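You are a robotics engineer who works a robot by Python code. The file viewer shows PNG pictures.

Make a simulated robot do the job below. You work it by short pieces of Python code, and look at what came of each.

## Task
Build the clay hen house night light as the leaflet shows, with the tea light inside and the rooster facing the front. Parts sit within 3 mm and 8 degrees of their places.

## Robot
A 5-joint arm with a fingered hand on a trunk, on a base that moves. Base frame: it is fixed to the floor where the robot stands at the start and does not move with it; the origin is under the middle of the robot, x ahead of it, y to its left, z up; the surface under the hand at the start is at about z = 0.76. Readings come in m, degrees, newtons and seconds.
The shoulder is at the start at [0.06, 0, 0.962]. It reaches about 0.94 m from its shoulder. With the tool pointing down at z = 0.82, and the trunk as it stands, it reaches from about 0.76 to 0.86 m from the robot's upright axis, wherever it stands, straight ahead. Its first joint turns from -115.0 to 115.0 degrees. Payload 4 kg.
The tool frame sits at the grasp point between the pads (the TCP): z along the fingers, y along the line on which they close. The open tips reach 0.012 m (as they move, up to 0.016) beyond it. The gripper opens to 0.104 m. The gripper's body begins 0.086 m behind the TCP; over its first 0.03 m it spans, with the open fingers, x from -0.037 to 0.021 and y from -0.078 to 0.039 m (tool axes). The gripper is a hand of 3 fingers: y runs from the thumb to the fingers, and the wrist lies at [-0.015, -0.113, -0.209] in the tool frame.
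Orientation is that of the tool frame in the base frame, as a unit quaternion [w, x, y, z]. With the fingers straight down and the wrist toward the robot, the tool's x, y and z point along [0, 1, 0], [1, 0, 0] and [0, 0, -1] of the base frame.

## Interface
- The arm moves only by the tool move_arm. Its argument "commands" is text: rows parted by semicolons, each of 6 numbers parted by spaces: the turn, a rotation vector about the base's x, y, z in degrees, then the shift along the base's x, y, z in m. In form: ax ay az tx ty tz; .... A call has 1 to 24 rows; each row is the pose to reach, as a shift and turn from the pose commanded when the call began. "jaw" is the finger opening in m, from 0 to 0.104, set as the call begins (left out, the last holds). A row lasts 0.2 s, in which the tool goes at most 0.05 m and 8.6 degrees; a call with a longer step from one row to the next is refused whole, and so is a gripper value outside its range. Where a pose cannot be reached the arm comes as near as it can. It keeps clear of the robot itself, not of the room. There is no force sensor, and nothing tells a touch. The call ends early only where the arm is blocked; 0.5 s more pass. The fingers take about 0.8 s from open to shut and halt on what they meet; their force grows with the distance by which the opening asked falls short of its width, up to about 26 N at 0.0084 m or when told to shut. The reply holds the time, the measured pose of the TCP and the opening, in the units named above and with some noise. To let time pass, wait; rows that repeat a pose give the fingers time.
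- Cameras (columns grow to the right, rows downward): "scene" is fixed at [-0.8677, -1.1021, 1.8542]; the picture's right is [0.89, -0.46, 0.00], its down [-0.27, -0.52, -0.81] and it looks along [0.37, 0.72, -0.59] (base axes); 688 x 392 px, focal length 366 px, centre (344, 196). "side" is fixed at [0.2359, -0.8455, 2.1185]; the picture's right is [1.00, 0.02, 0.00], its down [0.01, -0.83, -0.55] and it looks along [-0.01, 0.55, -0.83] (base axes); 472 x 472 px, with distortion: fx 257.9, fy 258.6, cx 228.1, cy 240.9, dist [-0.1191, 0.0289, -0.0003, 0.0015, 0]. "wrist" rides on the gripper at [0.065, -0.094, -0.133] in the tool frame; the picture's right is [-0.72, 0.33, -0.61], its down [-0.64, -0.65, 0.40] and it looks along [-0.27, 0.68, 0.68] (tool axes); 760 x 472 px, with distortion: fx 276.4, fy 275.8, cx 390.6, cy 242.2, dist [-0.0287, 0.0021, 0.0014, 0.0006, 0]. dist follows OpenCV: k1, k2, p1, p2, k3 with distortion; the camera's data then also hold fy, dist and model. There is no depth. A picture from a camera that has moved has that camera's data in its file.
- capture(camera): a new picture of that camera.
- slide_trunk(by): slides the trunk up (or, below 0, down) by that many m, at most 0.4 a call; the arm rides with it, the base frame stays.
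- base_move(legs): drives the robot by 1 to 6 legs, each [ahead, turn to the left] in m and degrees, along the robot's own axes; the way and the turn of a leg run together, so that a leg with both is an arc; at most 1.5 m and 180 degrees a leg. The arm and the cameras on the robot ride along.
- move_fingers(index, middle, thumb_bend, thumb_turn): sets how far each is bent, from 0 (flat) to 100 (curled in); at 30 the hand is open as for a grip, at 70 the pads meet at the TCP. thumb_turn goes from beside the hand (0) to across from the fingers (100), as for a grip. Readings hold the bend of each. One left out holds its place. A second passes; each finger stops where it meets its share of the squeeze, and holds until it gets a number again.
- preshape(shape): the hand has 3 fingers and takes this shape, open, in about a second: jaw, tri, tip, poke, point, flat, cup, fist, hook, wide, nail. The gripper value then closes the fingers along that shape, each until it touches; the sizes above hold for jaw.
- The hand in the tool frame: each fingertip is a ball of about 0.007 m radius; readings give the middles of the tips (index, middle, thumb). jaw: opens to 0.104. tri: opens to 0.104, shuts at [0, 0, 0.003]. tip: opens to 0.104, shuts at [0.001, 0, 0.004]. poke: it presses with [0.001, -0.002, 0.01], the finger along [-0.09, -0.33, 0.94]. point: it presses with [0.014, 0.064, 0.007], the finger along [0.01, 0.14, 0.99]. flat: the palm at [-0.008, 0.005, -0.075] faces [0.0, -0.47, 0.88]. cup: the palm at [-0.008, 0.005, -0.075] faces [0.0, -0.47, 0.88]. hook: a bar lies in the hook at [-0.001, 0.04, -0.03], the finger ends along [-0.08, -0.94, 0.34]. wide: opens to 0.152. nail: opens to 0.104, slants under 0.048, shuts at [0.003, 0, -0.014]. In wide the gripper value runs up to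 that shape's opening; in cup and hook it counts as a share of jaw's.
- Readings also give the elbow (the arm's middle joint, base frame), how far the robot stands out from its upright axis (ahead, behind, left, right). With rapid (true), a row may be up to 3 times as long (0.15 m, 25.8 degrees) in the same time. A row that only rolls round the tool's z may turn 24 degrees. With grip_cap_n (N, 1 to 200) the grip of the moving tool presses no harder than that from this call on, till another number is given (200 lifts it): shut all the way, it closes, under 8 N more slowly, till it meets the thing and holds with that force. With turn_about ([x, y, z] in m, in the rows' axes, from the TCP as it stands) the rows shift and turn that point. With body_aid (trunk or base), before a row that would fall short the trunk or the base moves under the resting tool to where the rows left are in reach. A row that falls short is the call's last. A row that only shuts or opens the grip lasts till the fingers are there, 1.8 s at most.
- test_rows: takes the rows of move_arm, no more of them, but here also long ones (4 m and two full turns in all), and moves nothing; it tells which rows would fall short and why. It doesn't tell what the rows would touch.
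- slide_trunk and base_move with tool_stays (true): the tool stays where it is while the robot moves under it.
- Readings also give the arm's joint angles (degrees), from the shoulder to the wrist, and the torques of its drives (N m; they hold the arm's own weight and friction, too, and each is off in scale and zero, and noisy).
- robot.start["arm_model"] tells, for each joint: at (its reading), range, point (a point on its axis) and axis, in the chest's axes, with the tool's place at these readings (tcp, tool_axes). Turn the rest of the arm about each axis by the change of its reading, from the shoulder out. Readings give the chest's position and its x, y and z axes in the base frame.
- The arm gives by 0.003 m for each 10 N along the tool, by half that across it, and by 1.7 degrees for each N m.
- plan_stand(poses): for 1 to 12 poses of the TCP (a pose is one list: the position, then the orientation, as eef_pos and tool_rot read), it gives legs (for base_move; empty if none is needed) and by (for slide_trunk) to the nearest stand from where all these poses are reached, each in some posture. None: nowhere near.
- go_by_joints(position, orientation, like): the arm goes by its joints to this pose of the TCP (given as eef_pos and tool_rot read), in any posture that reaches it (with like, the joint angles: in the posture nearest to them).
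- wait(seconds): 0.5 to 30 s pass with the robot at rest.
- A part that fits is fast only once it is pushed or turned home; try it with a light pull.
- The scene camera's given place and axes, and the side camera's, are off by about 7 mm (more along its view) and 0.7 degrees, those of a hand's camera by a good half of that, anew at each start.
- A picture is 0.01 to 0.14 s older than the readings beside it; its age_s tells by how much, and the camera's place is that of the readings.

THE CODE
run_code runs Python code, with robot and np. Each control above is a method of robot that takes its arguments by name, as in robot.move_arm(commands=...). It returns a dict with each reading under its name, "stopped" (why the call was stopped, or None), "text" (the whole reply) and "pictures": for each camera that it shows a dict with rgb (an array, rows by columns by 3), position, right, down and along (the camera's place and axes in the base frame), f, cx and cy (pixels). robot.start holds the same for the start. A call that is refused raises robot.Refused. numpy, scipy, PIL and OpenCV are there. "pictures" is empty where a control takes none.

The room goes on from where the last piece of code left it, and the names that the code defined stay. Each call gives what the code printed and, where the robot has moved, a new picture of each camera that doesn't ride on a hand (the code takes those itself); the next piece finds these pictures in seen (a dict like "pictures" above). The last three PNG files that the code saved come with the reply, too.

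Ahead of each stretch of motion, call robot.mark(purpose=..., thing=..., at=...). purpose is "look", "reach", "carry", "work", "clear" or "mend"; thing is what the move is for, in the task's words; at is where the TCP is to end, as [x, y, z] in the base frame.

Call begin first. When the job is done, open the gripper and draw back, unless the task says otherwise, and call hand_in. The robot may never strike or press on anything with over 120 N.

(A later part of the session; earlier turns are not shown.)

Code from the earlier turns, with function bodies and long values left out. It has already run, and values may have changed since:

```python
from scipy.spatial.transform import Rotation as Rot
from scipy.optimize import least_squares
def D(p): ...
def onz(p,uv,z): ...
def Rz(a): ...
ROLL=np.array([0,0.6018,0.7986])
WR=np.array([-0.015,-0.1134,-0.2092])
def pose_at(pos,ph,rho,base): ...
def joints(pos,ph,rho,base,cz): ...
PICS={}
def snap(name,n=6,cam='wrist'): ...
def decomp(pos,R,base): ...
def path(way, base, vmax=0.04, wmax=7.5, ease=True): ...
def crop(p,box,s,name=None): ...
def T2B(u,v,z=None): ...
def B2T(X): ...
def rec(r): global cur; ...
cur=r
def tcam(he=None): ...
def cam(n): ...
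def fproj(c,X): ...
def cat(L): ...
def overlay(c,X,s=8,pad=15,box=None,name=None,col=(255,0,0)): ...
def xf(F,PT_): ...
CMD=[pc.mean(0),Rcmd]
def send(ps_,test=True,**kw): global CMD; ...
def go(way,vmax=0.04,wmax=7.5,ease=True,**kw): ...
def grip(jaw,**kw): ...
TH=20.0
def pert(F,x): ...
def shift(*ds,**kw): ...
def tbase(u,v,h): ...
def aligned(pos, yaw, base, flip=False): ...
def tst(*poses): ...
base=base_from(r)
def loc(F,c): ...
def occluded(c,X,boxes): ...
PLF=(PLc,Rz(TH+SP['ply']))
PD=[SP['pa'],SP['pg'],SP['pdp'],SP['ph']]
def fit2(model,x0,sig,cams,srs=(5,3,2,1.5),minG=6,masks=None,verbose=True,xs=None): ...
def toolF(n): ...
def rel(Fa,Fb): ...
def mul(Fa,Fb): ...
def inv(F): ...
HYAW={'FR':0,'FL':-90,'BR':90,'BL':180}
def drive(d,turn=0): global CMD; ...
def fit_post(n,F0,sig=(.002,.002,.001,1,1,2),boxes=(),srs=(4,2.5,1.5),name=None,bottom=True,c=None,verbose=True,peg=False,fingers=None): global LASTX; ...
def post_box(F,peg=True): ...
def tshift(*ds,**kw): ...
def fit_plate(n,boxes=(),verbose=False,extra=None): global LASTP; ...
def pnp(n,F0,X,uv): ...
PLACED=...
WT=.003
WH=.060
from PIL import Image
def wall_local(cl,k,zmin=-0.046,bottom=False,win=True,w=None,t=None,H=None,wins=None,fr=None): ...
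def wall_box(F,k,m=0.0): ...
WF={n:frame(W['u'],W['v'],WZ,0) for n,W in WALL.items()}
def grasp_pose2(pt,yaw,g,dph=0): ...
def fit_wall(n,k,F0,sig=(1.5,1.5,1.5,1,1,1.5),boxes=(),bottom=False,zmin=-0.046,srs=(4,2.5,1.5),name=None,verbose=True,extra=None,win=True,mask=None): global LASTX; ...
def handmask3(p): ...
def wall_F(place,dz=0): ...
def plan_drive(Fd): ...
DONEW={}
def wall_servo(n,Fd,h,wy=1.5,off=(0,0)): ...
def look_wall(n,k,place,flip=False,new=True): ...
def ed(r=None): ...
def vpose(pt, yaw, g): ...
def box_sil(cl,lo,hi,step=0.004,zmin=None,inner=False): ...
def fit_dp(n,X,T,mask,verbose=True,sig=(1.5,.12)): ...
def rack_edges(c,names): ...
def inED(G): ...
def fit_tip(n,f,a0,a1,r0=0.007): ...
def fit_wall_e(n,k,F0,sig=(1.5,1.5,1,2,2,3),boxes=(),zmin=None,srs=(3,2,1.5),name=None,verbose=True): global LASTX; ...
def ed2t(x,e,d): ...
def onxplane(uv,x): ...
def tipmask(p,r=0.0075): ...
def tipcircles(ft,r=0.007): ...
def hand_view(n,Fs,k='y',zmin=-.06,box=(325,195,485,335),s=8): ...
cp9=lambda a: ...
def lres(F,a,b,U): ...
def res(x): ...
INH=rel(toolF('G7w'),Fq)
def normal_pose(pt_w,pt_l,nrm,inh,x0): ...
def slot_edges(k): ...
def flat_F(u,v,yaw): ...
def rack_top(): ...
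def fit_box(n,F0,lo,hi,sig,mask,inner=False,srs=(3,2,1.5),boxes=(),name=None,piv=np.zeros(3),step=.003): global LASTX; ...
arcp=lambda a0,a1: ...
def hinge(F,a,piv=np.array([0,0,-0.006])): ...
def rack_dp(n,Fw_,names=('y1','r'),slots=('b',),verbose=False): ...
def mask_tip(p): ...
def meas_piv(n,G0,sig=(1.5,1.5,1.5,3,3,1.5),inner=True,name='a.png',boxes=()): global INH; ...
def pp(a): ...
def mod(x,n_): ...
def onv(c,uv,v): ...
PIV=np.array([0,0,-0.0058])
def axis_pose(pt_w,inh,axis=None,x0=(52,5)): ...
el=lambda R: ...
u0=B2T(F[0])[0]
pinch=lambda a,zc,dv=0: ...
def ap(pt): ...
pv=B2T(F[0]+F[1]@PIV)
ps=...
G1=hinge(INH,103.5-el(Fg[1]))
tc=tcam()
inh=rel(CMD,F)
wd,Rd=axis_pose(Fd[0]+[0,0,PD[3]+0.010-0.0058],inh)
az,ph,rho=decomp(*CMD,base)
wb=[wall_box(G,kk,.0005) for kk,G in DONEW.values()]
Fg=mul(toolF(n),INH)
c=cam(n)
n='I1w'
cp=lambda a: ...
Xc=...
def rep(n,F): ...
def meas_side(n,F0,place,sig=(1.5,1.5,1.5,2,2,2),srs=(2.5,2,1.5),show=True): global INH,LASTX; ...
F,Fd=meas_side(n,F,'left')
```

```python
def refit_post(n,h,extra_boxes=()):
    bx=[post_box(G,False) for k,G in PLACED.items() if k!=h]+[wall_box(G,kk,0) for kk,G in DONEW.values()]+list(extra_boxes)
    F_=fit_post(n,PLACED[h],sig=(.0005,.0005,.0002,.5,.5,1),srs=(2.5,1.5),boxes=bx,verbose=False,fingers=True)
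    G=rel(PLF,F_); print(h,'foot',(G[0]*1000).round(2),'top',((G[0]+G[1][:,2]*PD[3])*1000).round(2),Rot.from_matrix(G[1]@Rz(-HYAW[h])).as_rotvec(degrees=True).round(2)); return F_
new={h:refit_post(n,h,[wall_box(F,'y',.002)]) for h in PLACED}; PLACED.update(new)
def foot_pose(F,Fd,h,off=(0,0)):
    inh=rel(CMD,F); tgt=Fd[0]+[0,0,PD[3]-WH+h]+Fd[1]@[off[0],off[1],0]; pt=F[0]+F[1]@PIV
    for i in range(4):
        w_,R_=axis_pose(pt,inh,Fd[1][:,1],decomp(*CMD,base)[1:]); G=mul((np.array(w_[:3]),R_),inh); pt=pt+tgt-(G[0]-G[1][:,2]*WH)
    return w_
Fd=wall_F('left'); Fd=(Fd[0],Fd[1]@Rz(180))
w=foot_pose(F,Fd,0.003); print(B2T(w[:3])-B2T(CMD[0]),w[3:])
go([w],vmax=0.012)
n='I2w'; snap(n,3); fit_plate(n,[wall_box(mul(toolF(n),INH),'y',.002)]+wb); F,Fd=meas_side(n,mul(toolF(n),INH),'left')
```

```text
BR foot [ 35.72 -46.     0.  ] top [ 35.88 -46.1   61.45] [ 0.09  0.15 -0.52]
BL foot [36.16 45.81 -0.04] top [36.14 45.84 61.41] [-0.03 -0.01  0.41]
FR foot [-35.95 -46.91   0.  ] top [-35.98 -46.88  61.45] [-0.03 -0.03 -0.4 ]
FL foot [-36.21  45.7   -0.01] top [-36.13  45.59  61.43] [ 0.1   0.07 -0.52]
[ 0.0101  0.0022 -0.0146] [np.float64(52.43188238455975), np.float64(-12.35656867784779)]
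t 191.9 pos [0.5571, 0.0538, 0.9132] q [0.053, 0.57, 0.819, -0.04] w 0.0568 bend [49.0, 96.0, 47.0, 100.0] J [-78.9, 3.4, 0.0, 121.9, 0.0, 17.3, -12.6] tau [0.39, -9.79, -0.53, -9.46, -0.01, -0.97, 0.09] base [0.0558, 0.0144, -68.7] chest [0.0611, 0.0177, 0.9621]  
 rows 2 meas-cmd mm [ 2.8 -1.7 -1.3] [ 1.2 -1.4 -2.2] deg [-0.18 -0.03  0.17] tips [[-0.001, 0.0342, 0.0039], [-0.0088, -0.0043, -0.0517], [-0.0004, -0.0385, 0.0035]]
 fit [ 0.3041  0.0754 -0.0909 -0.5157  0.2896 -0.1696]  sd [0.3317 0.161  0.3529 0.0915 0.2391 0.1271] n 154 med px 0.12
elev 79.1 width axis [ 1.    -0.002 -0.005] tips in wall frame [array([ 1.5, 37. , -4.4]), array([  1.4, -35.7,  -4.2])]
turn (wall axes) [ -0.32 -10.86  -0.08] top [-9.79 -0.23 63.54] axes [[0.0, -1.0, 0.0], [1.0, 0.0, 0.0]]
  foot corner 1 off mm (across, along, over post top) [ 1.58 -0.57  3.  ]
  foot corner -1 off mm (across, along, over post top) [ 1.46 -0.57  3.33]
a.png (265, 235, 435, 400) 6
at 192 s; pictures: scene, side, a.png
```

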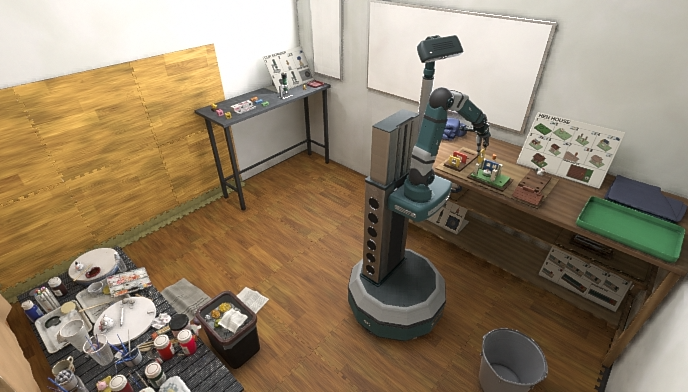

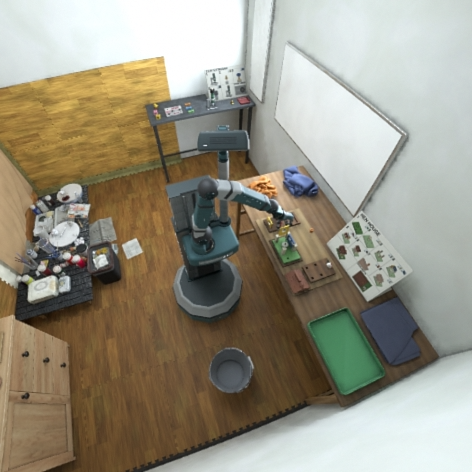

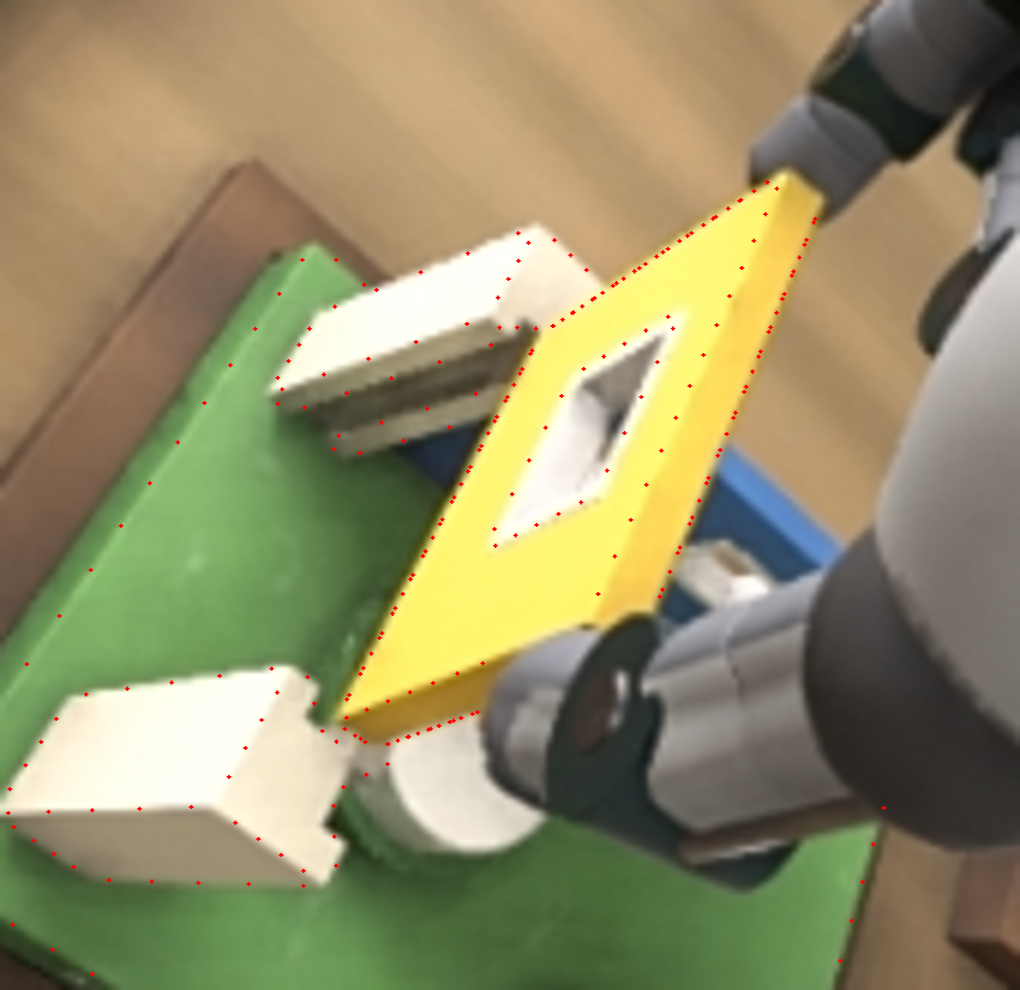

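```python
tshift([0.55,1.6,-1.6])
n='I3w'; snap(n,3); fit_plate(n,[wall_box(mul(toolF(n),INH),'y',.002)]+wb); F,Fd=meas_side(n,mul(toolF(n),INH),'left',show=False)
overlay(cam(n),np.vstack([LASTX,LASTP]),box=(295,260,375,375),name='a.png',s=10);
```

```text
t 192.5 pos [0.5556, 0.0558, 0.9127] q [0.052, 0.57, 0.819, -0.039] w 0.0568 bend [49.0, 96.0, 47.0, 100.0] J [-79.1, 3.5, 0.0, 121.8, 0.0, 17.2, -12.5] tau [0.97, -9.03, -0.61, -9.96, -0.02, -1.03, 0.12] base [0.0558, 0.0144, -68.7] chest [0.0612, 0.0177, 0.9621]  
 rows 1 meas-cmd mm [ 2.8 -0.8  0.2] [-0.3 -1.1 -1.1] deg [-0.11  0.02  0.  ] tips [[-0.001, 0.0342, 0.0039], [-0.0088, -0.0043, -0.0517], [-0.0004, -0.0385, 0.0035]]
 fit [ 0.0317 -0.0312 -0.0458  0.0104 -0.0331  0.0174]  sd [0.3388 0.1653 0.3673 0.094  0.2406 0.1352] n 153 med px 0.12
elev 79.2 width axis [ 1.     0.    -0.004] tips in wall frame [array([ 1.5, 37. , -4.3]), array([  1.3, -35.7,  -4.1])]
turn (wall axes) [ -0.23 -10.78   0.01] top [-11.54   0.91  63.1 ] axes [[0.0, -1.0, 0.0], [1.0, 0.0, 0.0]]
  foot corner 1 off mm (across, along, over post top) [-0.31  0.67  2.6 ]
  foot corner -1 off mm (across, along, over post top) [-0.32  0.67  2.83]
a.png (295, 260, 375, 375) 10
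at 192 s; pictures: scene, side, a.png
```

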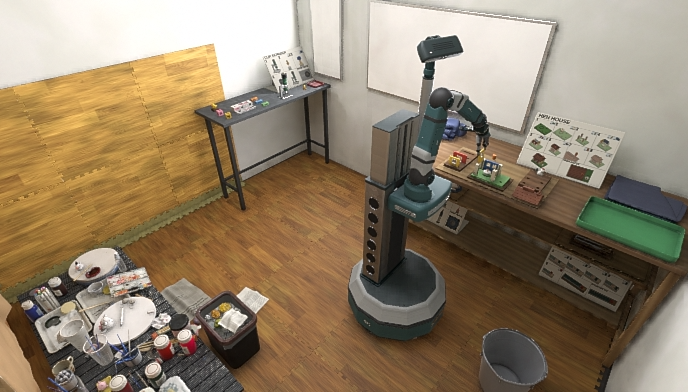

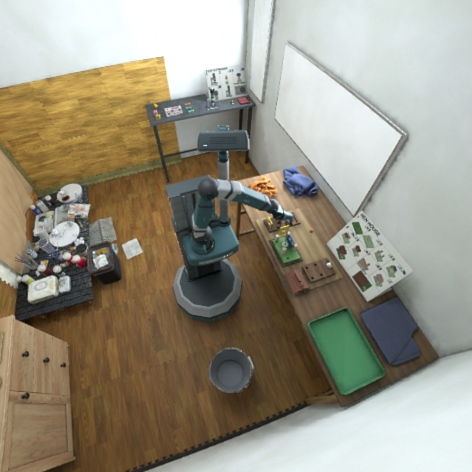

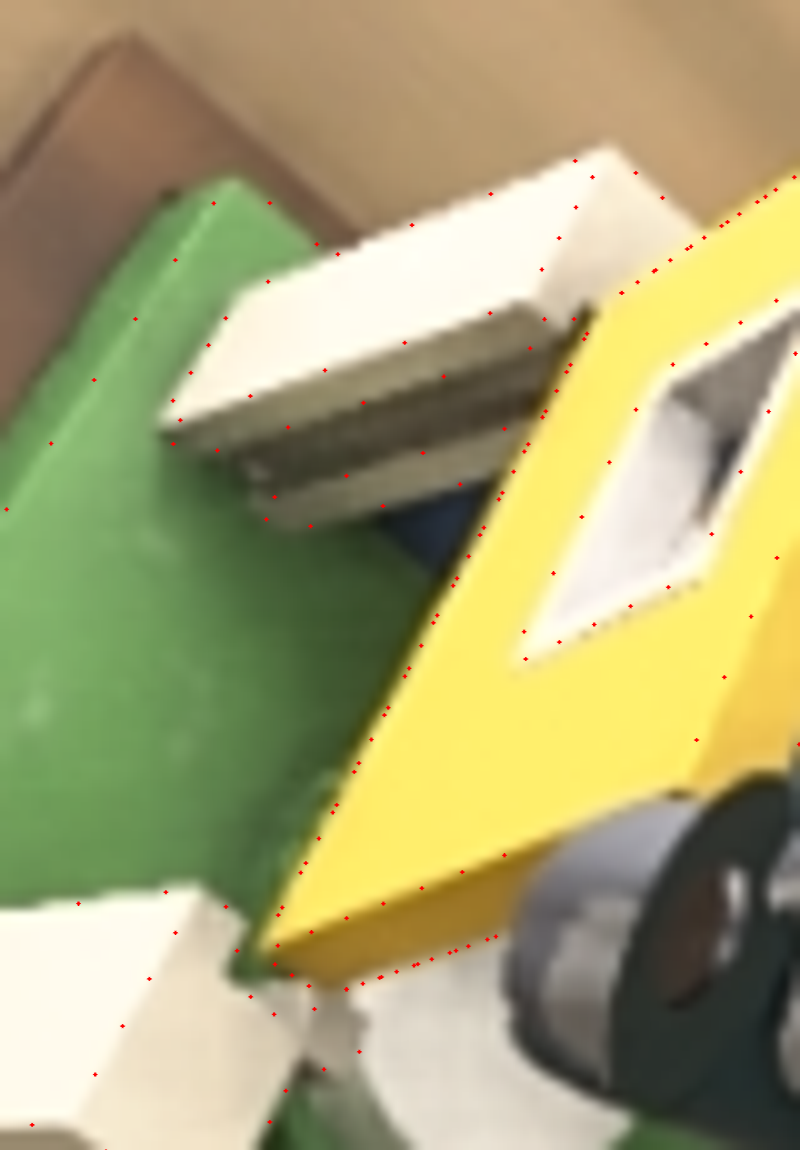

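```python
tshift([-0.5,-0.3,-3.2],[-0.55,-0.6,-6.5],[-0.55,-0.95,-9.7])
n='I4w'; snap(n,3); fit_plate(n,[wall_box(mul(toolF(n),INH),'y',.002)]+wb); F,Fd=meas_side(n,mul(toolF(n),INH),'left')
```

```text
t 193.5 pos [0.5548, 0.0542, 0.9052] q [0.053, 0.57, 0.819, -0.04] w 0.0568 bend [49.0, 96.0, 47.0, 100.0] J [-79.0, 4.2, 0.0, 122.8, 0.0, 15.5, -12.5] tau [1.18, -8.91, -0.44, -9.51, 0.07, -1.02, 0.11] base [0.0558, 0.0144, -68.7] chest [0.0611, 0.0176, 0.9621]  
 rows 3 meas-cmd mm [ 0.6 -0.8  0.3] [-0.9 -1.7  1.1] deg [-0.13 -0.1   0.13] tips [[-0.001, 0.0342, 0.0039], [-0.0088, -0.0043, -0.0517], [-0.0004, -0.0385, 0.0035]]
 fit [ 0.2819  0.0397 -0.0612 -0.2731  0.3217 -0.091 ]  sd [0.3595 0.2066 0.4299 0.1319 0.2846 0.1715] n 147 med px 0.12
elev 79.0 width axis [ 1.    -0.002 -0.01 ] tips in wall frame [array([ 1.4, 36.7, -4. ]), array([  1.3, -36. ,  -4.3])]
turn (wall axes) [ -0.6  -11.01  -0.07] top [-10.73  -0.16  53.65] axes [[0.0, -1.0, 0.0], [1.0, 0.0, 0.0]]
  foot corner 1 off mm (across, along, over post top) [ 0.8 -0.8 -7. ]
  foot corner -1 off mm (across, along, over post top) [ 0.66 -0.79 -6.39]
a.png (265, 235, 435, 400) 6
at 193 s; pictures: scene, side, a.png
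```

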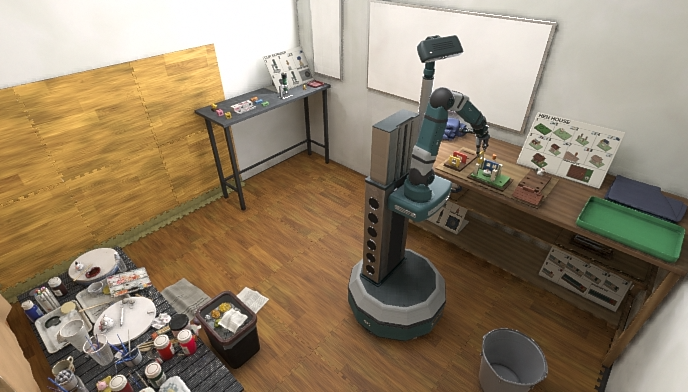

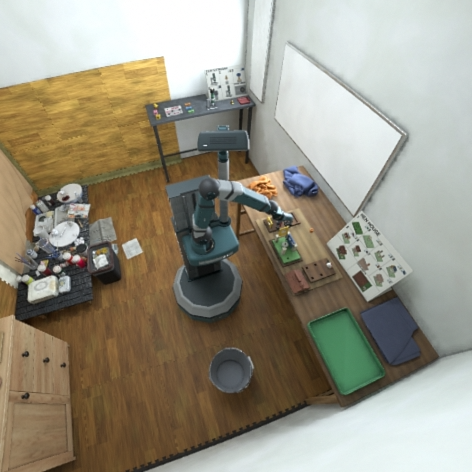

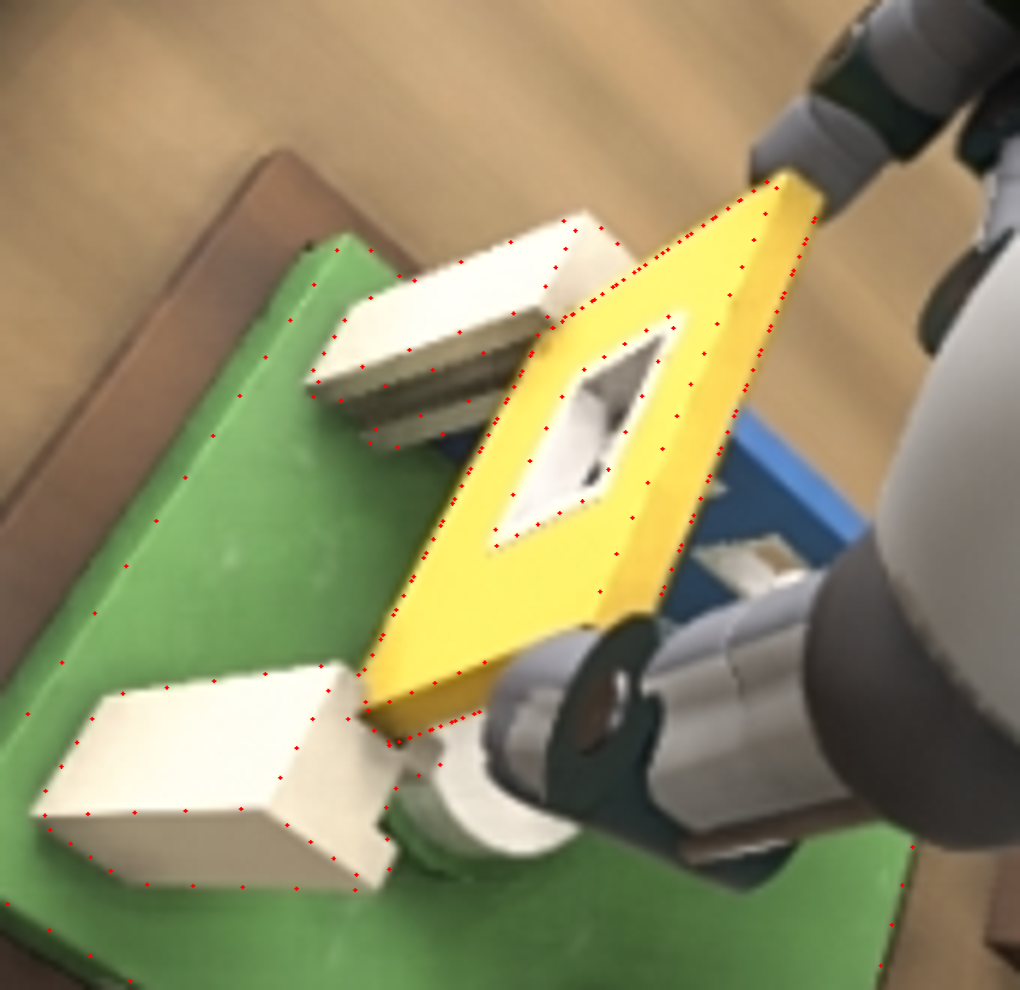

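```python
tshift([0.4,-1.8,-3],[0.5,-5,-6],[0.5,-8,-11],[0.5,-9.6,-19],[0.5,-9.9,-30],[0.5,-9.9,-38.5])
n='I5w'; snap(n,3); G1=hinge(INH,11); fit_plate(n,[wall_box(mul(toolF(n),G1),'y',.002)]+wb); F,Fd=meas_side(n,mul(toolF(n),G1),'left')
Ft=toolF(n); print('tips over post top',[round((Ft[0]+Ft[1]@f)[2]*1000-(PLF[0][2]+PD[3])*1000,1) for f in np.array(cur['fingertips'])])
```

```text
t 195.1 pos [0.5598, 0.0463, 0.8671] q [0.053, 0.578, 0.814, -0.04] w 0.0568 bend [49.0, 96.0, 47.0, 100.0] J [-77.8, 8.5, 0.0, 124.8, 0.0, 9.3, -12.5] tau [0.99, -10.92, -0.46, -9.31, 0.06, -1.02, 0.13] base [0.0558, 0.0144, -68.7] chest [0.0612, 0.0177, 0.9621]  
 rows 6 meas-cmd mm [ 2.4 -1.6  0.2] [ 0.2 -0.4  1.5] deg [-0.26  0.02  0.18] tips [[-0.001, 0.0342, 0.0039], [-0.0088, -0.0043, -0.0517], [-0.0004, -0.0385, 0.0035]]
 fit [-0.803   0.6044  0.7953 -0.8584 -0.1978 -0.4868]  sd [0.5583 0.2409 0.5545 0.154  0.2767 0.1626] n 119 med px 0.14
elev 89.1 width axis [ 0.999 -0.03  -0.012] tips in wall frame [array([ 1.5, 37.3, -4.5]), array([  2. , -35.4,  -5. ])]
turn (wall axes) [-0.71 -0.9  -1.75] top [-0.85  0.36 16.52] axes [[0.0, -1.0, 0.0], [1.0, 0.0, 0.0]]
  foot corner 1 off mm (across, along, over post top) [  1.    -0.41 -45.28]
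  foot corner -1 off mm (across, along, over post top) [ -0.84  -0.38 -44.55]
a.png (265, 235, 435, 400) 6
tips over post top [np.float64(10.1), np.float64(66.3), np.float64(10.6)]
at 195 s; pictures: scene, side, a.png
```

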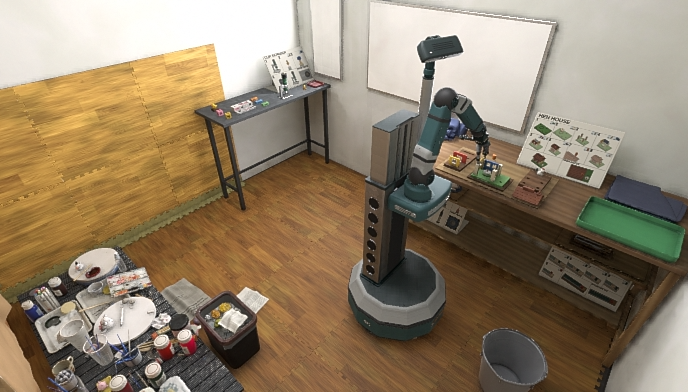

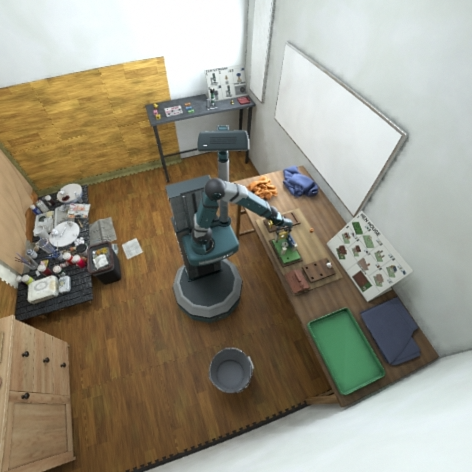

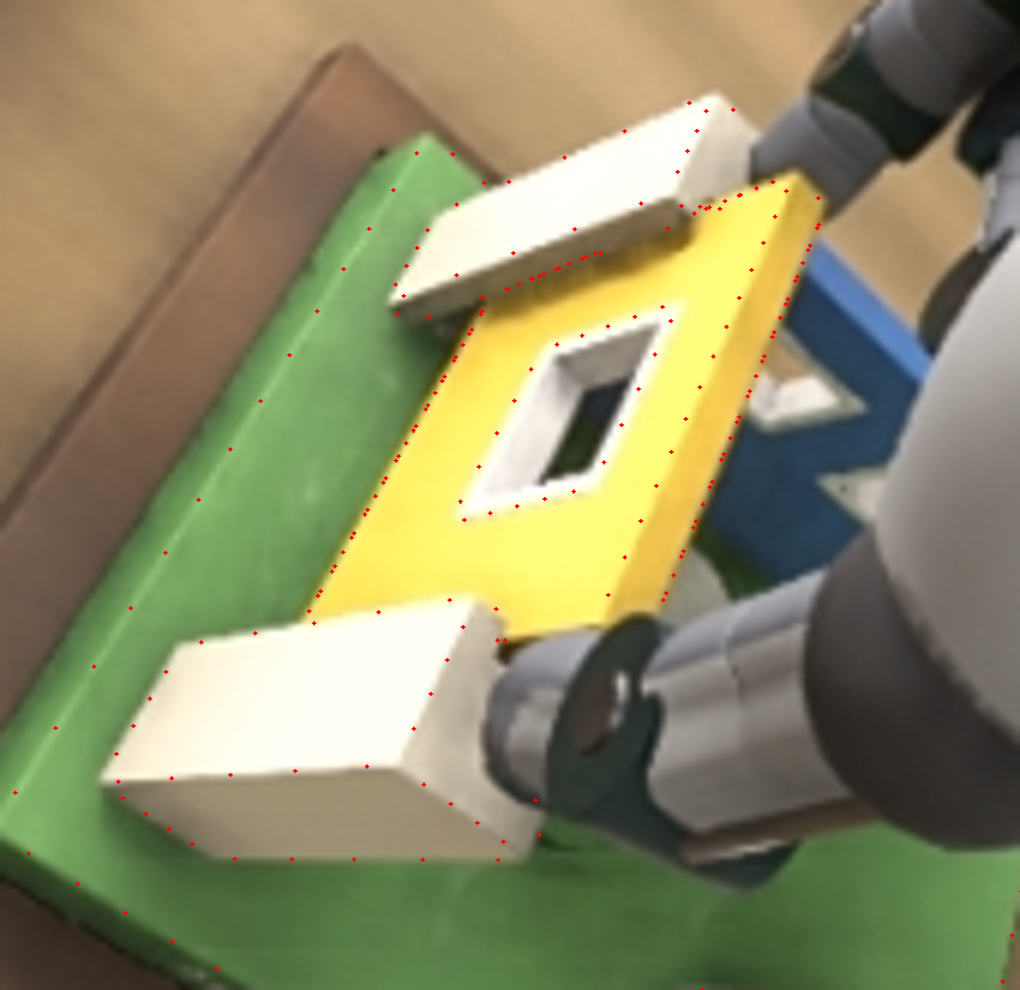

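```python
tshift([0,0,-1.4])
robot.mark(purpose='clear',thing='yellow left wall',at=list(CMD[0]+[0,0,0.035]))
grip(0.068,grip_cap_n=200)
shift([0,0,0.01],[0,0,0.035],test=False)
n='I6w'; snap(n,3); Fd=wall_F('left'); fit_plate(n,[wall_box(Fd,'y',.001)]+wb)
F,Fd=meas_side(n,(Fd[0],Fd[1]@Rz(180)),'left',sig=(1,1,1,1,1,1),srs=(3,2,1.5),show=False); DONEW['left']=('y',F)
overlay(cam(n),np.vstack([LASTX,LASTP]),name='a.png',pad=10,s=6);
```

```text
t 195.5 pos [0.5604, 0.046, 0.8654] q [0.053, 0.578, 0.814, -0.04] w 0.0562 bend [49.0, 96.0, 47.0, 100.0] J [-77.9, 8.6, 0.0, 124.9, 0.0, 9.0, -12.5] tau [0.1, -9.68, -0.57, -8.72, 0.02, -0.82, 0.13] base [0.0558, 0.0144, -68.7] chest [0.0612, 0.0177, 0.9622]  
 rows 1 meas-cmd mm [1.6 0.4 0.6] [ 0.8 -0.7  1.2] deg [-0.11 -0.02  0.12] tips [[-0.001, 0.0342, 0.0039], [-0.0088, -0.0043, -0.0517], [-0.0004, -0.0385, 0.0035]]
t 196.6 pos [0.5604, 0.046, 0.8652] q [0.053, 0.578, 0.814, -0.04] w 0.0657 bend [45.0, 96.0, 43.0, 100.0] J [-77.9, 8.6, 0.0, 124.9, 0.0, 9.0, -12.5] tau [1.0, -9.47, -0.41, -8.86, 0.05, -0.71, 0.16] base [0.0558, 0.0144, -68.7] chest [0.0612, 0.0177, 0.9621]  
 rows 1 meas-cmd mm [1.7 0.4 0.4] [ 0.8 -0.7  1. ] deg [-0.11 -0.04  0.12] tips [[0.0, 0.0395, 0.0037], [-0.0088, -0.0043, -0.0517], [0.0, -0.0427, 0.0032]]
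t 197.5 pos [0.5601, 0.0468, 0.898] q [0.052, 0.578, 0.814, -0.039] w 0.0667 bend [44.0, 94.0, 43.0, 100.0] J [-77.9, 5.2, 0.0, 122.7, 0.0, 14.7, -12.5] tau [0.64, -9.1, 0.0, -10.29, -0.03, -0.78, 0.16] base [0.0558, 0.0144, -68.7] chest [0.0614, 0.0177, 0.9621]  
 rows 2 meas-cmd mm [ 2.   0.2 -2.3] [ 0.5  0.1 -1.2] deg [-0.15  0.02  0.08] tips [[0.0005, 0.0407, 0.004], [-0.0092, -0.0036, -0.0476], [0.0, -0.0427, 0.0032]]
 fit [ 0.2675 -0.5728  0.3909 -0.2876 -0.049  -0.2396]  sd [0.3389 0.1886 0.5337 0.1463 0.2129 0.132 ] n 129 med px 0.07
elev 89.7 width axis [ 1.    -0.004 -0.001] tips in wall frame [array([-0.5, 44.3, 42.7]), array([ -0.9, -39.1,  43.7])]
turn (wall axes) [-0.05 -0.29 -0.24] top [0.63 0.06 0.39] axes [[0.0, -1.0, 0.0], [1.0, 0.0, 0.0]]
  foot corner 1 off mm (across, along, over post top) [  1.06  -0.   -61.08]
  foot corner -1 off mm (across, along, over post top) [  0.8   -0.   -61.03]
a.png (239, 253, 425, 467) 5
at 197 s; pictures: scene, side, a.png
```

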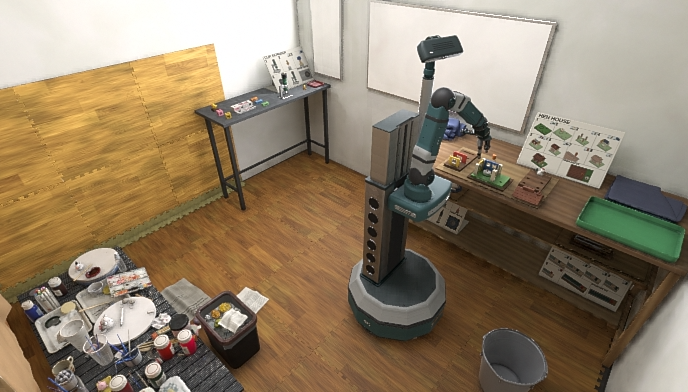

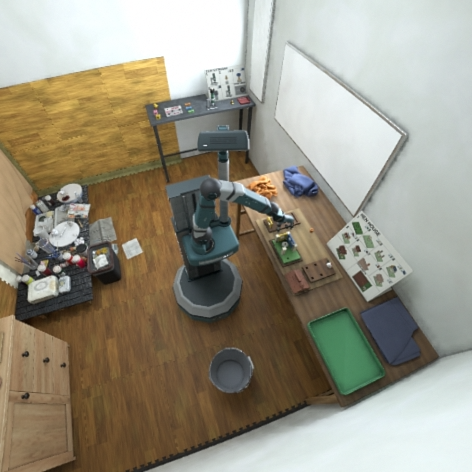

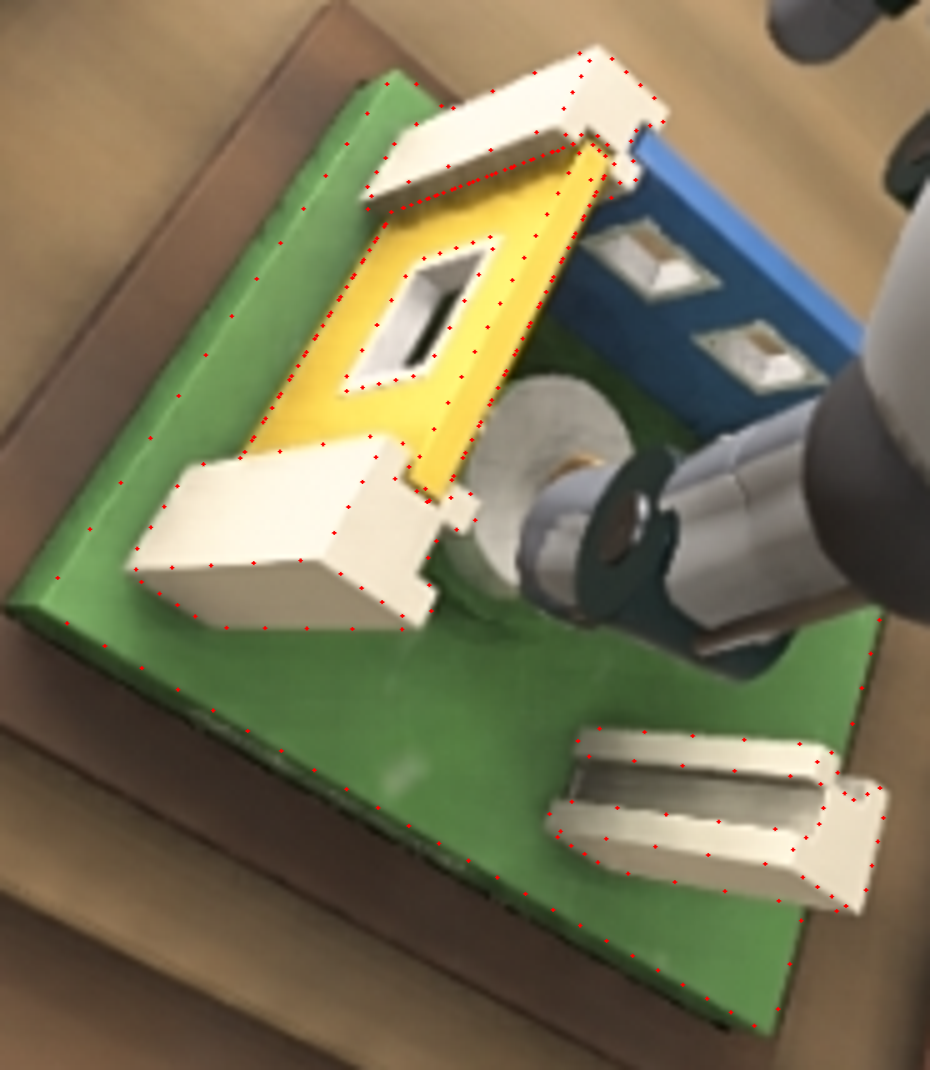

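```python
print(robot.start['text'].split('stands out')[1][:60] if 'text' in robot.start else robot.start.get('stands out'))
def after(b,legs):
    b=np.array(b,float)
    for d,t in legs:
        ch=d*(np.sinc(np.radians(t)/2/np.pi)); a=np.radians(b[2]+t/2); b=b+[ch*np.cos(a),ch*np.sin(a),t]
    return b
bT=lambda b:np.r_[B2T(b[:2]),b[2]-TH].round(3)
def with_base(b,f,*a,**k):
    global base
    b0=base; base=b
    try: return f(*a,**k)
    finally: base=b0
def nat_grasp(pt,yaw,g,dz=0.045):
    # closing axis along yaw, rising by dz (so that finger and thumb tips are level)
    def f(x):
        pos=np.array(pt)
        for i in range(4): R=pose_at(pos,x[0],x[1],base)[0]; pos=pt-R@g
        y=R[:,1]; f.out=(pos,R); n_=np.array([np.cos(np.radians(yaw)),np.sin(np.radians(yaw)),0])
        ax=R@np.array([0,1,dz*1.6]); ax/=np.linalg.norm(ax); return (ax-n_)*57.3
    s=least_squares(f,aligned(pt,yaw,base)); f(s.x); return f.out[0],s.x[0],s.x[1],f.out[1]
gN=np.array([0.0,-0.0018,0.0032])
for legs in([[0.21,23.6]],[[0.215,26]],[[0.22,30]],[[0.20,30]]):
    b=after(base,legs); pt=WF['y1'][0]+T2B(0,-0.004,-0.0073)
    pos,ph,rho,R=with_base(b,nat_grasp,pt,TH,gN); az=decomp(pos,R,b)[0]-TH
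    inh=rel((pos,R),WF['y1']); Fd=wall_F('right'); p2,R2=mul(Fd,inv(inh)); w2=p2+R2@WR; r2=R2@ROLL; out=[]
    for us in(0.07,0.10,0.13):
        wT=B2T(w2); rT=B2T(r2); t=(wT[0]-us)/rT[0]; out.append((us,round(wT[1]-t*rT[1],3),'wrist reach',round(t*np.hypot(rT[0],rT[1]),3)))
    print(bT(b),'bucket gap',round(np.hypot(*(bT(b)[:2]-[0.015,-0.683]))-0.14-0.29,3),'az',round(az,1),'beta',np.degrees(np.arcsin(R[2,0])).round(1),'J',joints(pos,ph,rho,b,.962).round(),out)
p=PICS['E0s']; crop(p,(215,165,285,255),12,'a.png'); print(B2T(onz(p,[(238.5,235.5),(240,234)],0.0)))
p=snap('I6c',4,'scene'); crop(p,(360,150,440,260),10,'b.png');
```

```text
: [0.652, 0.286, 0.326, 0.389]
chest position: [0.0005, -0.0
[  0.111  -0.208 -65.054] bucket gap 0.055 az 28.3 beta 28.0 J [-93.   9. 143. -20.  39.] [(0.07, np.float64(0.548), 'wrist reach', np.float64(0.751)), (0.1, np.float64(0.492), 'wrist reach', np.float64(0.688)), (0.13, np.float64(0.437), 'wrist reach', np.float64(0.625))]
[  0.116  -0.211 -62.654] bucket gap 0.053 az 29.0 beta 28.9 J [-92.   8. 144. -21.  40.] [(0.07, np.float64(0.525), 'wrist reach', np.float64(0.73)), (0.1, np.float64(0.471), 'wrist reach', np.float64(0.668)), (0.13, np.float64(0.417), 'wrist reach', np.float64(0.606))]
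[  0.124  -0.213 -58.654] bucket gap 0.052 az 29.7 beta 29.8 J [-88.   7. 146. -22.  41.] [(0.07, np.float64(0.501), 'wrist reach', np.float64(0.708)), (0.1, np.float64(0.449), 'wrist reach', np.float64(0.647)), (0.13, np.float64(0.396), 'wrist reach', np.float64(0.587))]
[  0.119  -0.194 -58.654] bucket gap 0.07 az 27.3 beta 26.8 J [-86.   6. 146. -20.  38.] [(0.07, np.float64(0.583), 'wrist reach', np.float64(0.784)), (0.1, np.float64(0.525), 'wrist reach', np.float64(0.718)), (0.13, np.float64(0.467), 'wrist reach', np.float64(0.653))]
[[0.5115 0.4853 0.    ]
 [0.5321 0.4976 0.    ]]
at 197 s; pictures: a.png, b.png
```

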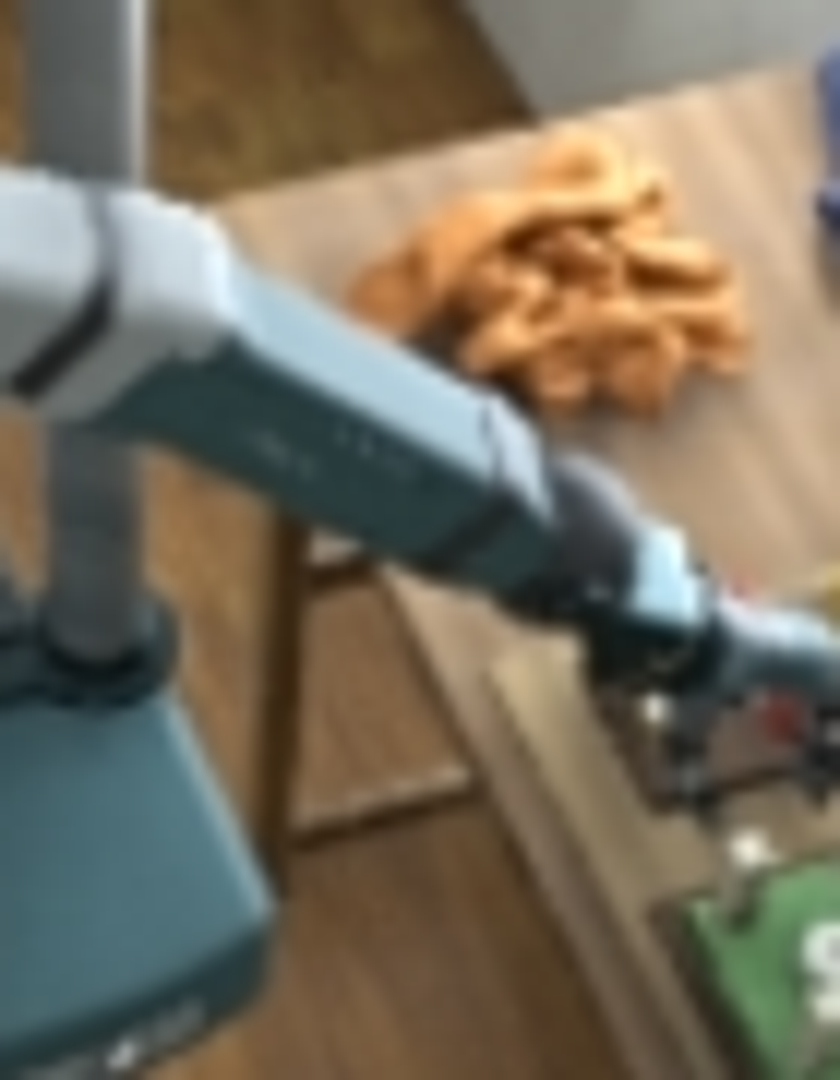

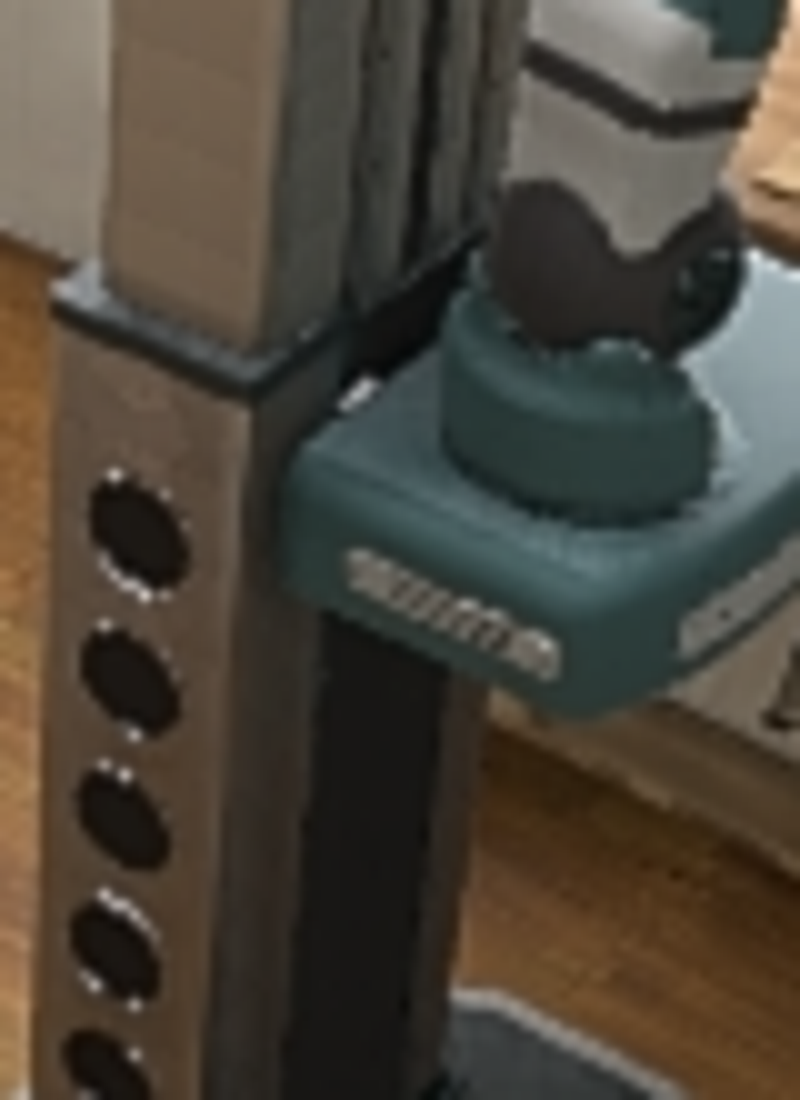

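```python
print([(j['at'],j['range']) for j in robot.start['arm_model']['joints']] if 'joints' in robot.start['arm_model'] else robot.start['arm_model'])
b=after(base,[[0.215,26]]); pt=WF['y1'][0]+T2B(0,-0.004,-0.0073); pos,ph,rho,R=with_base(b,nat_grasp,pt,TH,gN)
inh=rel((pos,R),WF['y1']); p2,R2=mul(wall_F('right'),inv(inh)); b2=tbase(0.077,0.485,-45); az2,ph2,rho2=decomp(p2,R2,b2)
print('place',az2-TH,ph2,rho2,np.degrees(Rot.from_matrix(pose_at(p2,ph2,rho2,b2)[0]@R2.T).magnitude()))
for cz in(1.08,1.12,1.16,1.2):
    print(cz,'pick',joints(pos,ph,rho,b,cz).round(),'lifted',joints(pos+[0,0,0.11],ph,rho,b,cz).round(),'place',joints(p2,ph2,rho2,b2,cz),joints(p2+[0,0,.08],ph2,rho2,b2,cz))
```

```text
{'at': [33.34, 20.74, 0.0, 81.33, 0.0, 40.93, 0.84], 'range': [[-112.0, 112.0], [-18.0, 155.0], [0.0, 0.0], [2.0, 147.0], [0.0, 0.0], [-115.0, 115.0], [-172.0, 172.0]], 'point': [[0.06, 0.0, -0.0999], [0.06, 0.0, 0.0001], [0.0901, -0.0198, 0.0953], [0.1895, -0.0852, 0.3042], [0.2888, -0.1505, 0.317], [0.4858, -0.2801, 0.2666], [0.521, -0.3033, 0.2107]], 'axis': [[0.0, 0.0, -1.0], [0.5496, 0.8354, 0.0], [0.0, 0.0, 0.0], [0.5496, 0.8354, 0.0], [0.0, 0.0, 0.0], [0.5496, 0.8354, 0.0], [0.5028, -0.3308, -0.7986]], 'slides': [False, False, False, False, False, False, False], 'tcp': [0.5893, -0.3296, 0.0575], 'tool_axes': [[0.5593, 0.8289, 0.0088], [0.8289, -0.5593, 0.0], [0.0049, 0.0073, -1.0]]}
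place -61.333443829912305 41.277172074064346 39.77902031311209 0.18359968673872032
1.08 pick [-92.  32. 142. -43.  40.] lifted [-92.  10. 144. -22.  40.] place [16.2663 65.018  60.5367  5.7225 39.779 ] [16.2663 57.1307 61.8525 12.294  39.779 ]
1.12 pick [-92.  41. 140. -49.  40.] lifted [-92.  18. 144. -31.  40.] place [16.2663 69.7058 58.3191  3.2522 39.779 ] [16.2663 60.8267 61.6956  8.755  39.779 ]
1.16 pick [-92.  49. 136. -54.  40.] lifted [-92.  26. 143. -38.  40.] place [16.2663 74.9292 54.9149  1.433  39.779 ] [16.2663 65.018  60.5367  5.7225 39.779 ]
1.2 pick [-92.  57. 132. -58.  40.] lifted [-92.  35. 142. -45.  40.] place [16.2663 80.7992 50.0619  0.4161 39.779 ] [16.2663 69.7058 58.3191  3.2522 39.779 ]
at 197 s; pictures: none, as the robot has not moved
```

```python
def relpose(p,R,b):
    Rr=Rz(base[2]-b[2]); return np.r_[base[:2],0]+Rr@(np.array(p)-np.r_[b[:2],0]),Rr@R
for legs in([[0.215,26]],[[0.215,20]],[[0.215,17]]):
    b=after(base,legs); pos,ph,rho,R=with_base(b,nat_grasp,pt,TH,gN)
    print(bT(b),decomp(pos,R,b)[0]-TH,joints(pos,ph,rho,b,.962).round(),tst(relpose(pos+[0,0,0.11],R,b),relpose(pos+[0,0,0.04],R,b),relpose(pos,R,b)))
print(tst(relpose(p2+[0,0,.09],R2,b2),relpose(p2,R2,b2)))
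```

```text
[  0.116  -0.211 -62.654] 28.95008767273343 [-92.   8. 144. -21.  40.] would fall short: row 1 (row 1: the arm can't take that pose from this posture; short by 0.109 m and 34.0 degrees; another posture of the arm reaches the last pose; with body_aid the robot looks for a place from which the rows are in reach)
[  0.105  -0.214 -68.654] 28.617450788418104 [-97.  10. 141. -19.  39.] would fall short: row 1 (row 1: the arm can't take that pose from this posture; short by 0.132 m and 30.0 degrees; another posture of the arm reaches the last pose; with body_aid the robot looks for a place from which the rows are in reach)
[  0.1    -0.216 -71.654] 28.399223283903083 [-100.   11.  139.  -19.   39.] would fall short: row 1 (row 1: the arm can't take that pose from this posture; short by 0.148 m and 29.0 degrees; another posture of the arm reaches the last pose; with body_aid the robot looks for a place from which the rows are in reach)
would fall short: row 1, 2 (row 1: the arm can't take that pose from this posture; short by 0.825 m and 118.0 degrees; another posture of the arm reaches the last pose; with body_aid the robot looks for a place from which the rows are in reach)
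at 197 s; pictures: scene, side
```

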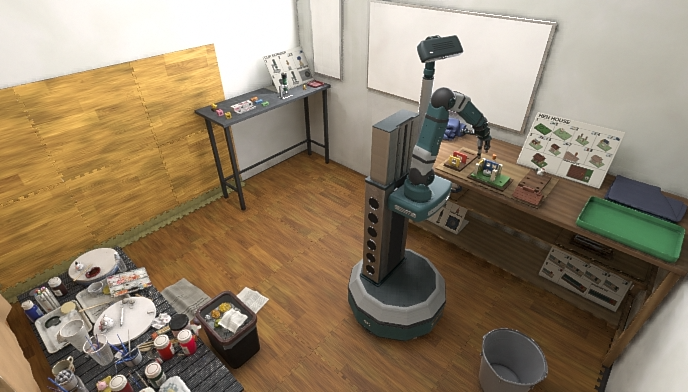

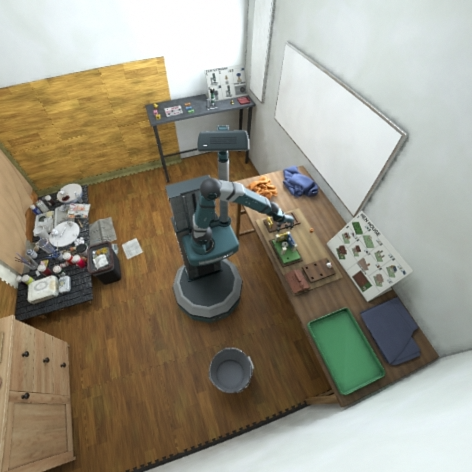

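```python
def tst_way(way):
    az,ph_,rho_=decomp(*CMD,base); ps=path([list(CMD[0])+[ph_,rho_]]+way,base,0.045,8.2,False); return len(ps),tst(*ps)
for legs in([[0.215,26]],[[0.215,20]],[[0.215,17]]):
    b=after(base,legs); pos,ph,rho,R=with_base(b,nat_grasp,pt,TH,gN)
    print(bT(b),joints(pos,ph,rho,b,.962).round(),joints(pos+[0,0,.11],ph,rho,b,.962).round(),tst_way([list(relpose(pos+[0,0,h],R,b)[0])+[ph,rho] for h in(0.11,0.04,0)]))
```

```text
[  0.116  -0.211 -62.654] [-92.   8. 144. -21.  40.] [-92.  -8. 138.   2.  40.] (8, 'every row is in reach')
[  0.105  -0.214 -68.654] [-97.  10. 141. -19.  39.] [-97.  -6. 135.   2.  39.] (8, 'every row is in reach')
[  0.1    -0.216 -71.654] [-100.   11.  139.  -19.   39.] [-100.   -4.  133.    2.   39.] (8, 'every row is in reach')
at 197 s; pictures: scene, side
```

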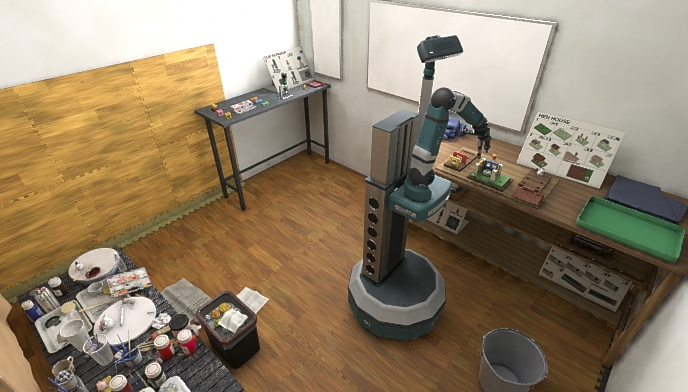

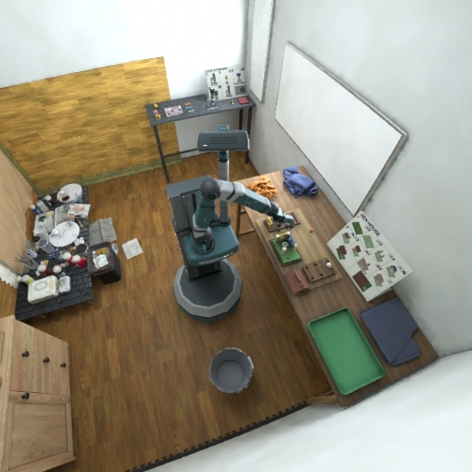

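```python
robot.mark(purpose='reach',thing='yellow right wall',at=list(WF['y1'][0]))
rec(robot.preshape(shape='jaw'))
drive(0.215,21)
pos,ph,rho,R=nat_grasp(pt,TH,gN); print(B2T(pos),ph,rho,'az',decomp(pos,R,base)[0]-TH,joints(pos,ph,rho,base,.962).round())
az,ph0,rho0=decomp(*CMD,base)
go([list((CMD[0]+pos)/2*[1,1,0]+[0,0,0.897])+[(ph0+ph)/2,(rho0+rho)/2],list(pos+T2B(0.004,-0.008,0.052))+[ph,rho-2],list(pos+[0,0,0.028])+[ph,rho]],jaw=0.026)
n='J0w'; snap(n,3); c=cam(n)
F=fit_wall(n,'y',WF['y1'],sig=(2.5,2.5,2.5,.3,.3,1),srs=(6,4,2.5,1.5),name='a.png'); print(B2T(F[0]),B2T(Rot.from_matrix(F[1]@WF['y1'][1].T).as_rotvec(degrees=True)))
Ft=toolF(n); print('tips in wall frame',[(F[1].T@(Ft[0]+Ft[1]@f-F[0])*1000).round(1) for f in np.array(cur['fingertips'])])
Image.fromarray(PICS[n]['rgb']).resize((1520,944),Image.LANCZOS).save('b.png')
```

```text
t 198.4 pos [0.5599, 0.0467, 0.8978] q [0.053, 0.578, 0.814, -0.04] w 0.0951 bend [31.0, 35.0, 33.0, 97.0] J [-77.9, 5.2, 0.0, 122.7, 0.0, 14.6, -12.5] tau [0.76, -9.54, -0.83, -9.91, 0.04, -1.04, 0.16] base [0.0558, 0.0144, -68.7] chest [0.0612, 0.0177, 0.9621]  
t 200.4 pos [0.6311, 0.0363, 0.8972] q [0.06, 0.42, 0.905, -0.029] w 0.1014 bend [31.0, 30.0, 33.0, 97.0] J [-78.0, 5.2, 0.0, 122.8, 0.0, 14.6, -12.4] tau [0.07, -9.69, -0.7, -9.54, 0.02, -0.84, 0.19] base [0.1753, -0.1699, -47.9] chest [0.1761, -0.1693, 0.9624]  
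base [ 0.1076 -0.2193] -67.72 cmd [ 0.6058 -0.1807  0.8981] off plane [0.08 0.05 0.01]
[ 0.5206 -0.0168  0.8283] 41.07889848874297 40.455597566231454 az 29.261836904155757 [-97.  10. 141. -20.  40.]
t 202.5 pos [0.4959, 0.1614, 0.8556] q [-0.186, 0.562, 0.787, 0.174] w 0.0242 bend [60.0, 60.0, 60.0, 100.0] J [-96.8, 5.5, 0.0, 140.6, 0.0, -15.2, 40.3] tau [-0.31, -9.16, -0.37, -8.5, 0.01, -0.98, 0.17] base [0.1753, -0.1699, -47.9] chest [0.1759, -0.1692, 0.9624]  
 rows 8 meas-cmd mm [ 1.9  0.5 -1.1] [ 1.  -0.8 -0.7] deg [ 0.01 -0.38  0.04] tips [[0.0061, 0.0196, 0.0042], [-0.0107, 0.0193, 0.0036], [0.0005, -0.0196, 0.0032]]
 fit [-0.0865  1.518   2.091   0.0243 -0.3309  0.5627]  sd [0.4095 0.3366 0.7761 0.2407 0.2291 0.4135] n 37 med px 0.12
a.png (285, 256, 437, 398) 8
[ 0.5194 -0.0097  0.8348] [-0.0903 -0.3193  0.5627]
tips in wall frame [array([23.1, -0.8, 21. ]), array([ 22.6, -15.7,  13.3]), array([-16.2,  -4.4,  16.6])]
at 202 s; pictures: scene, side, a.png, b.png
```

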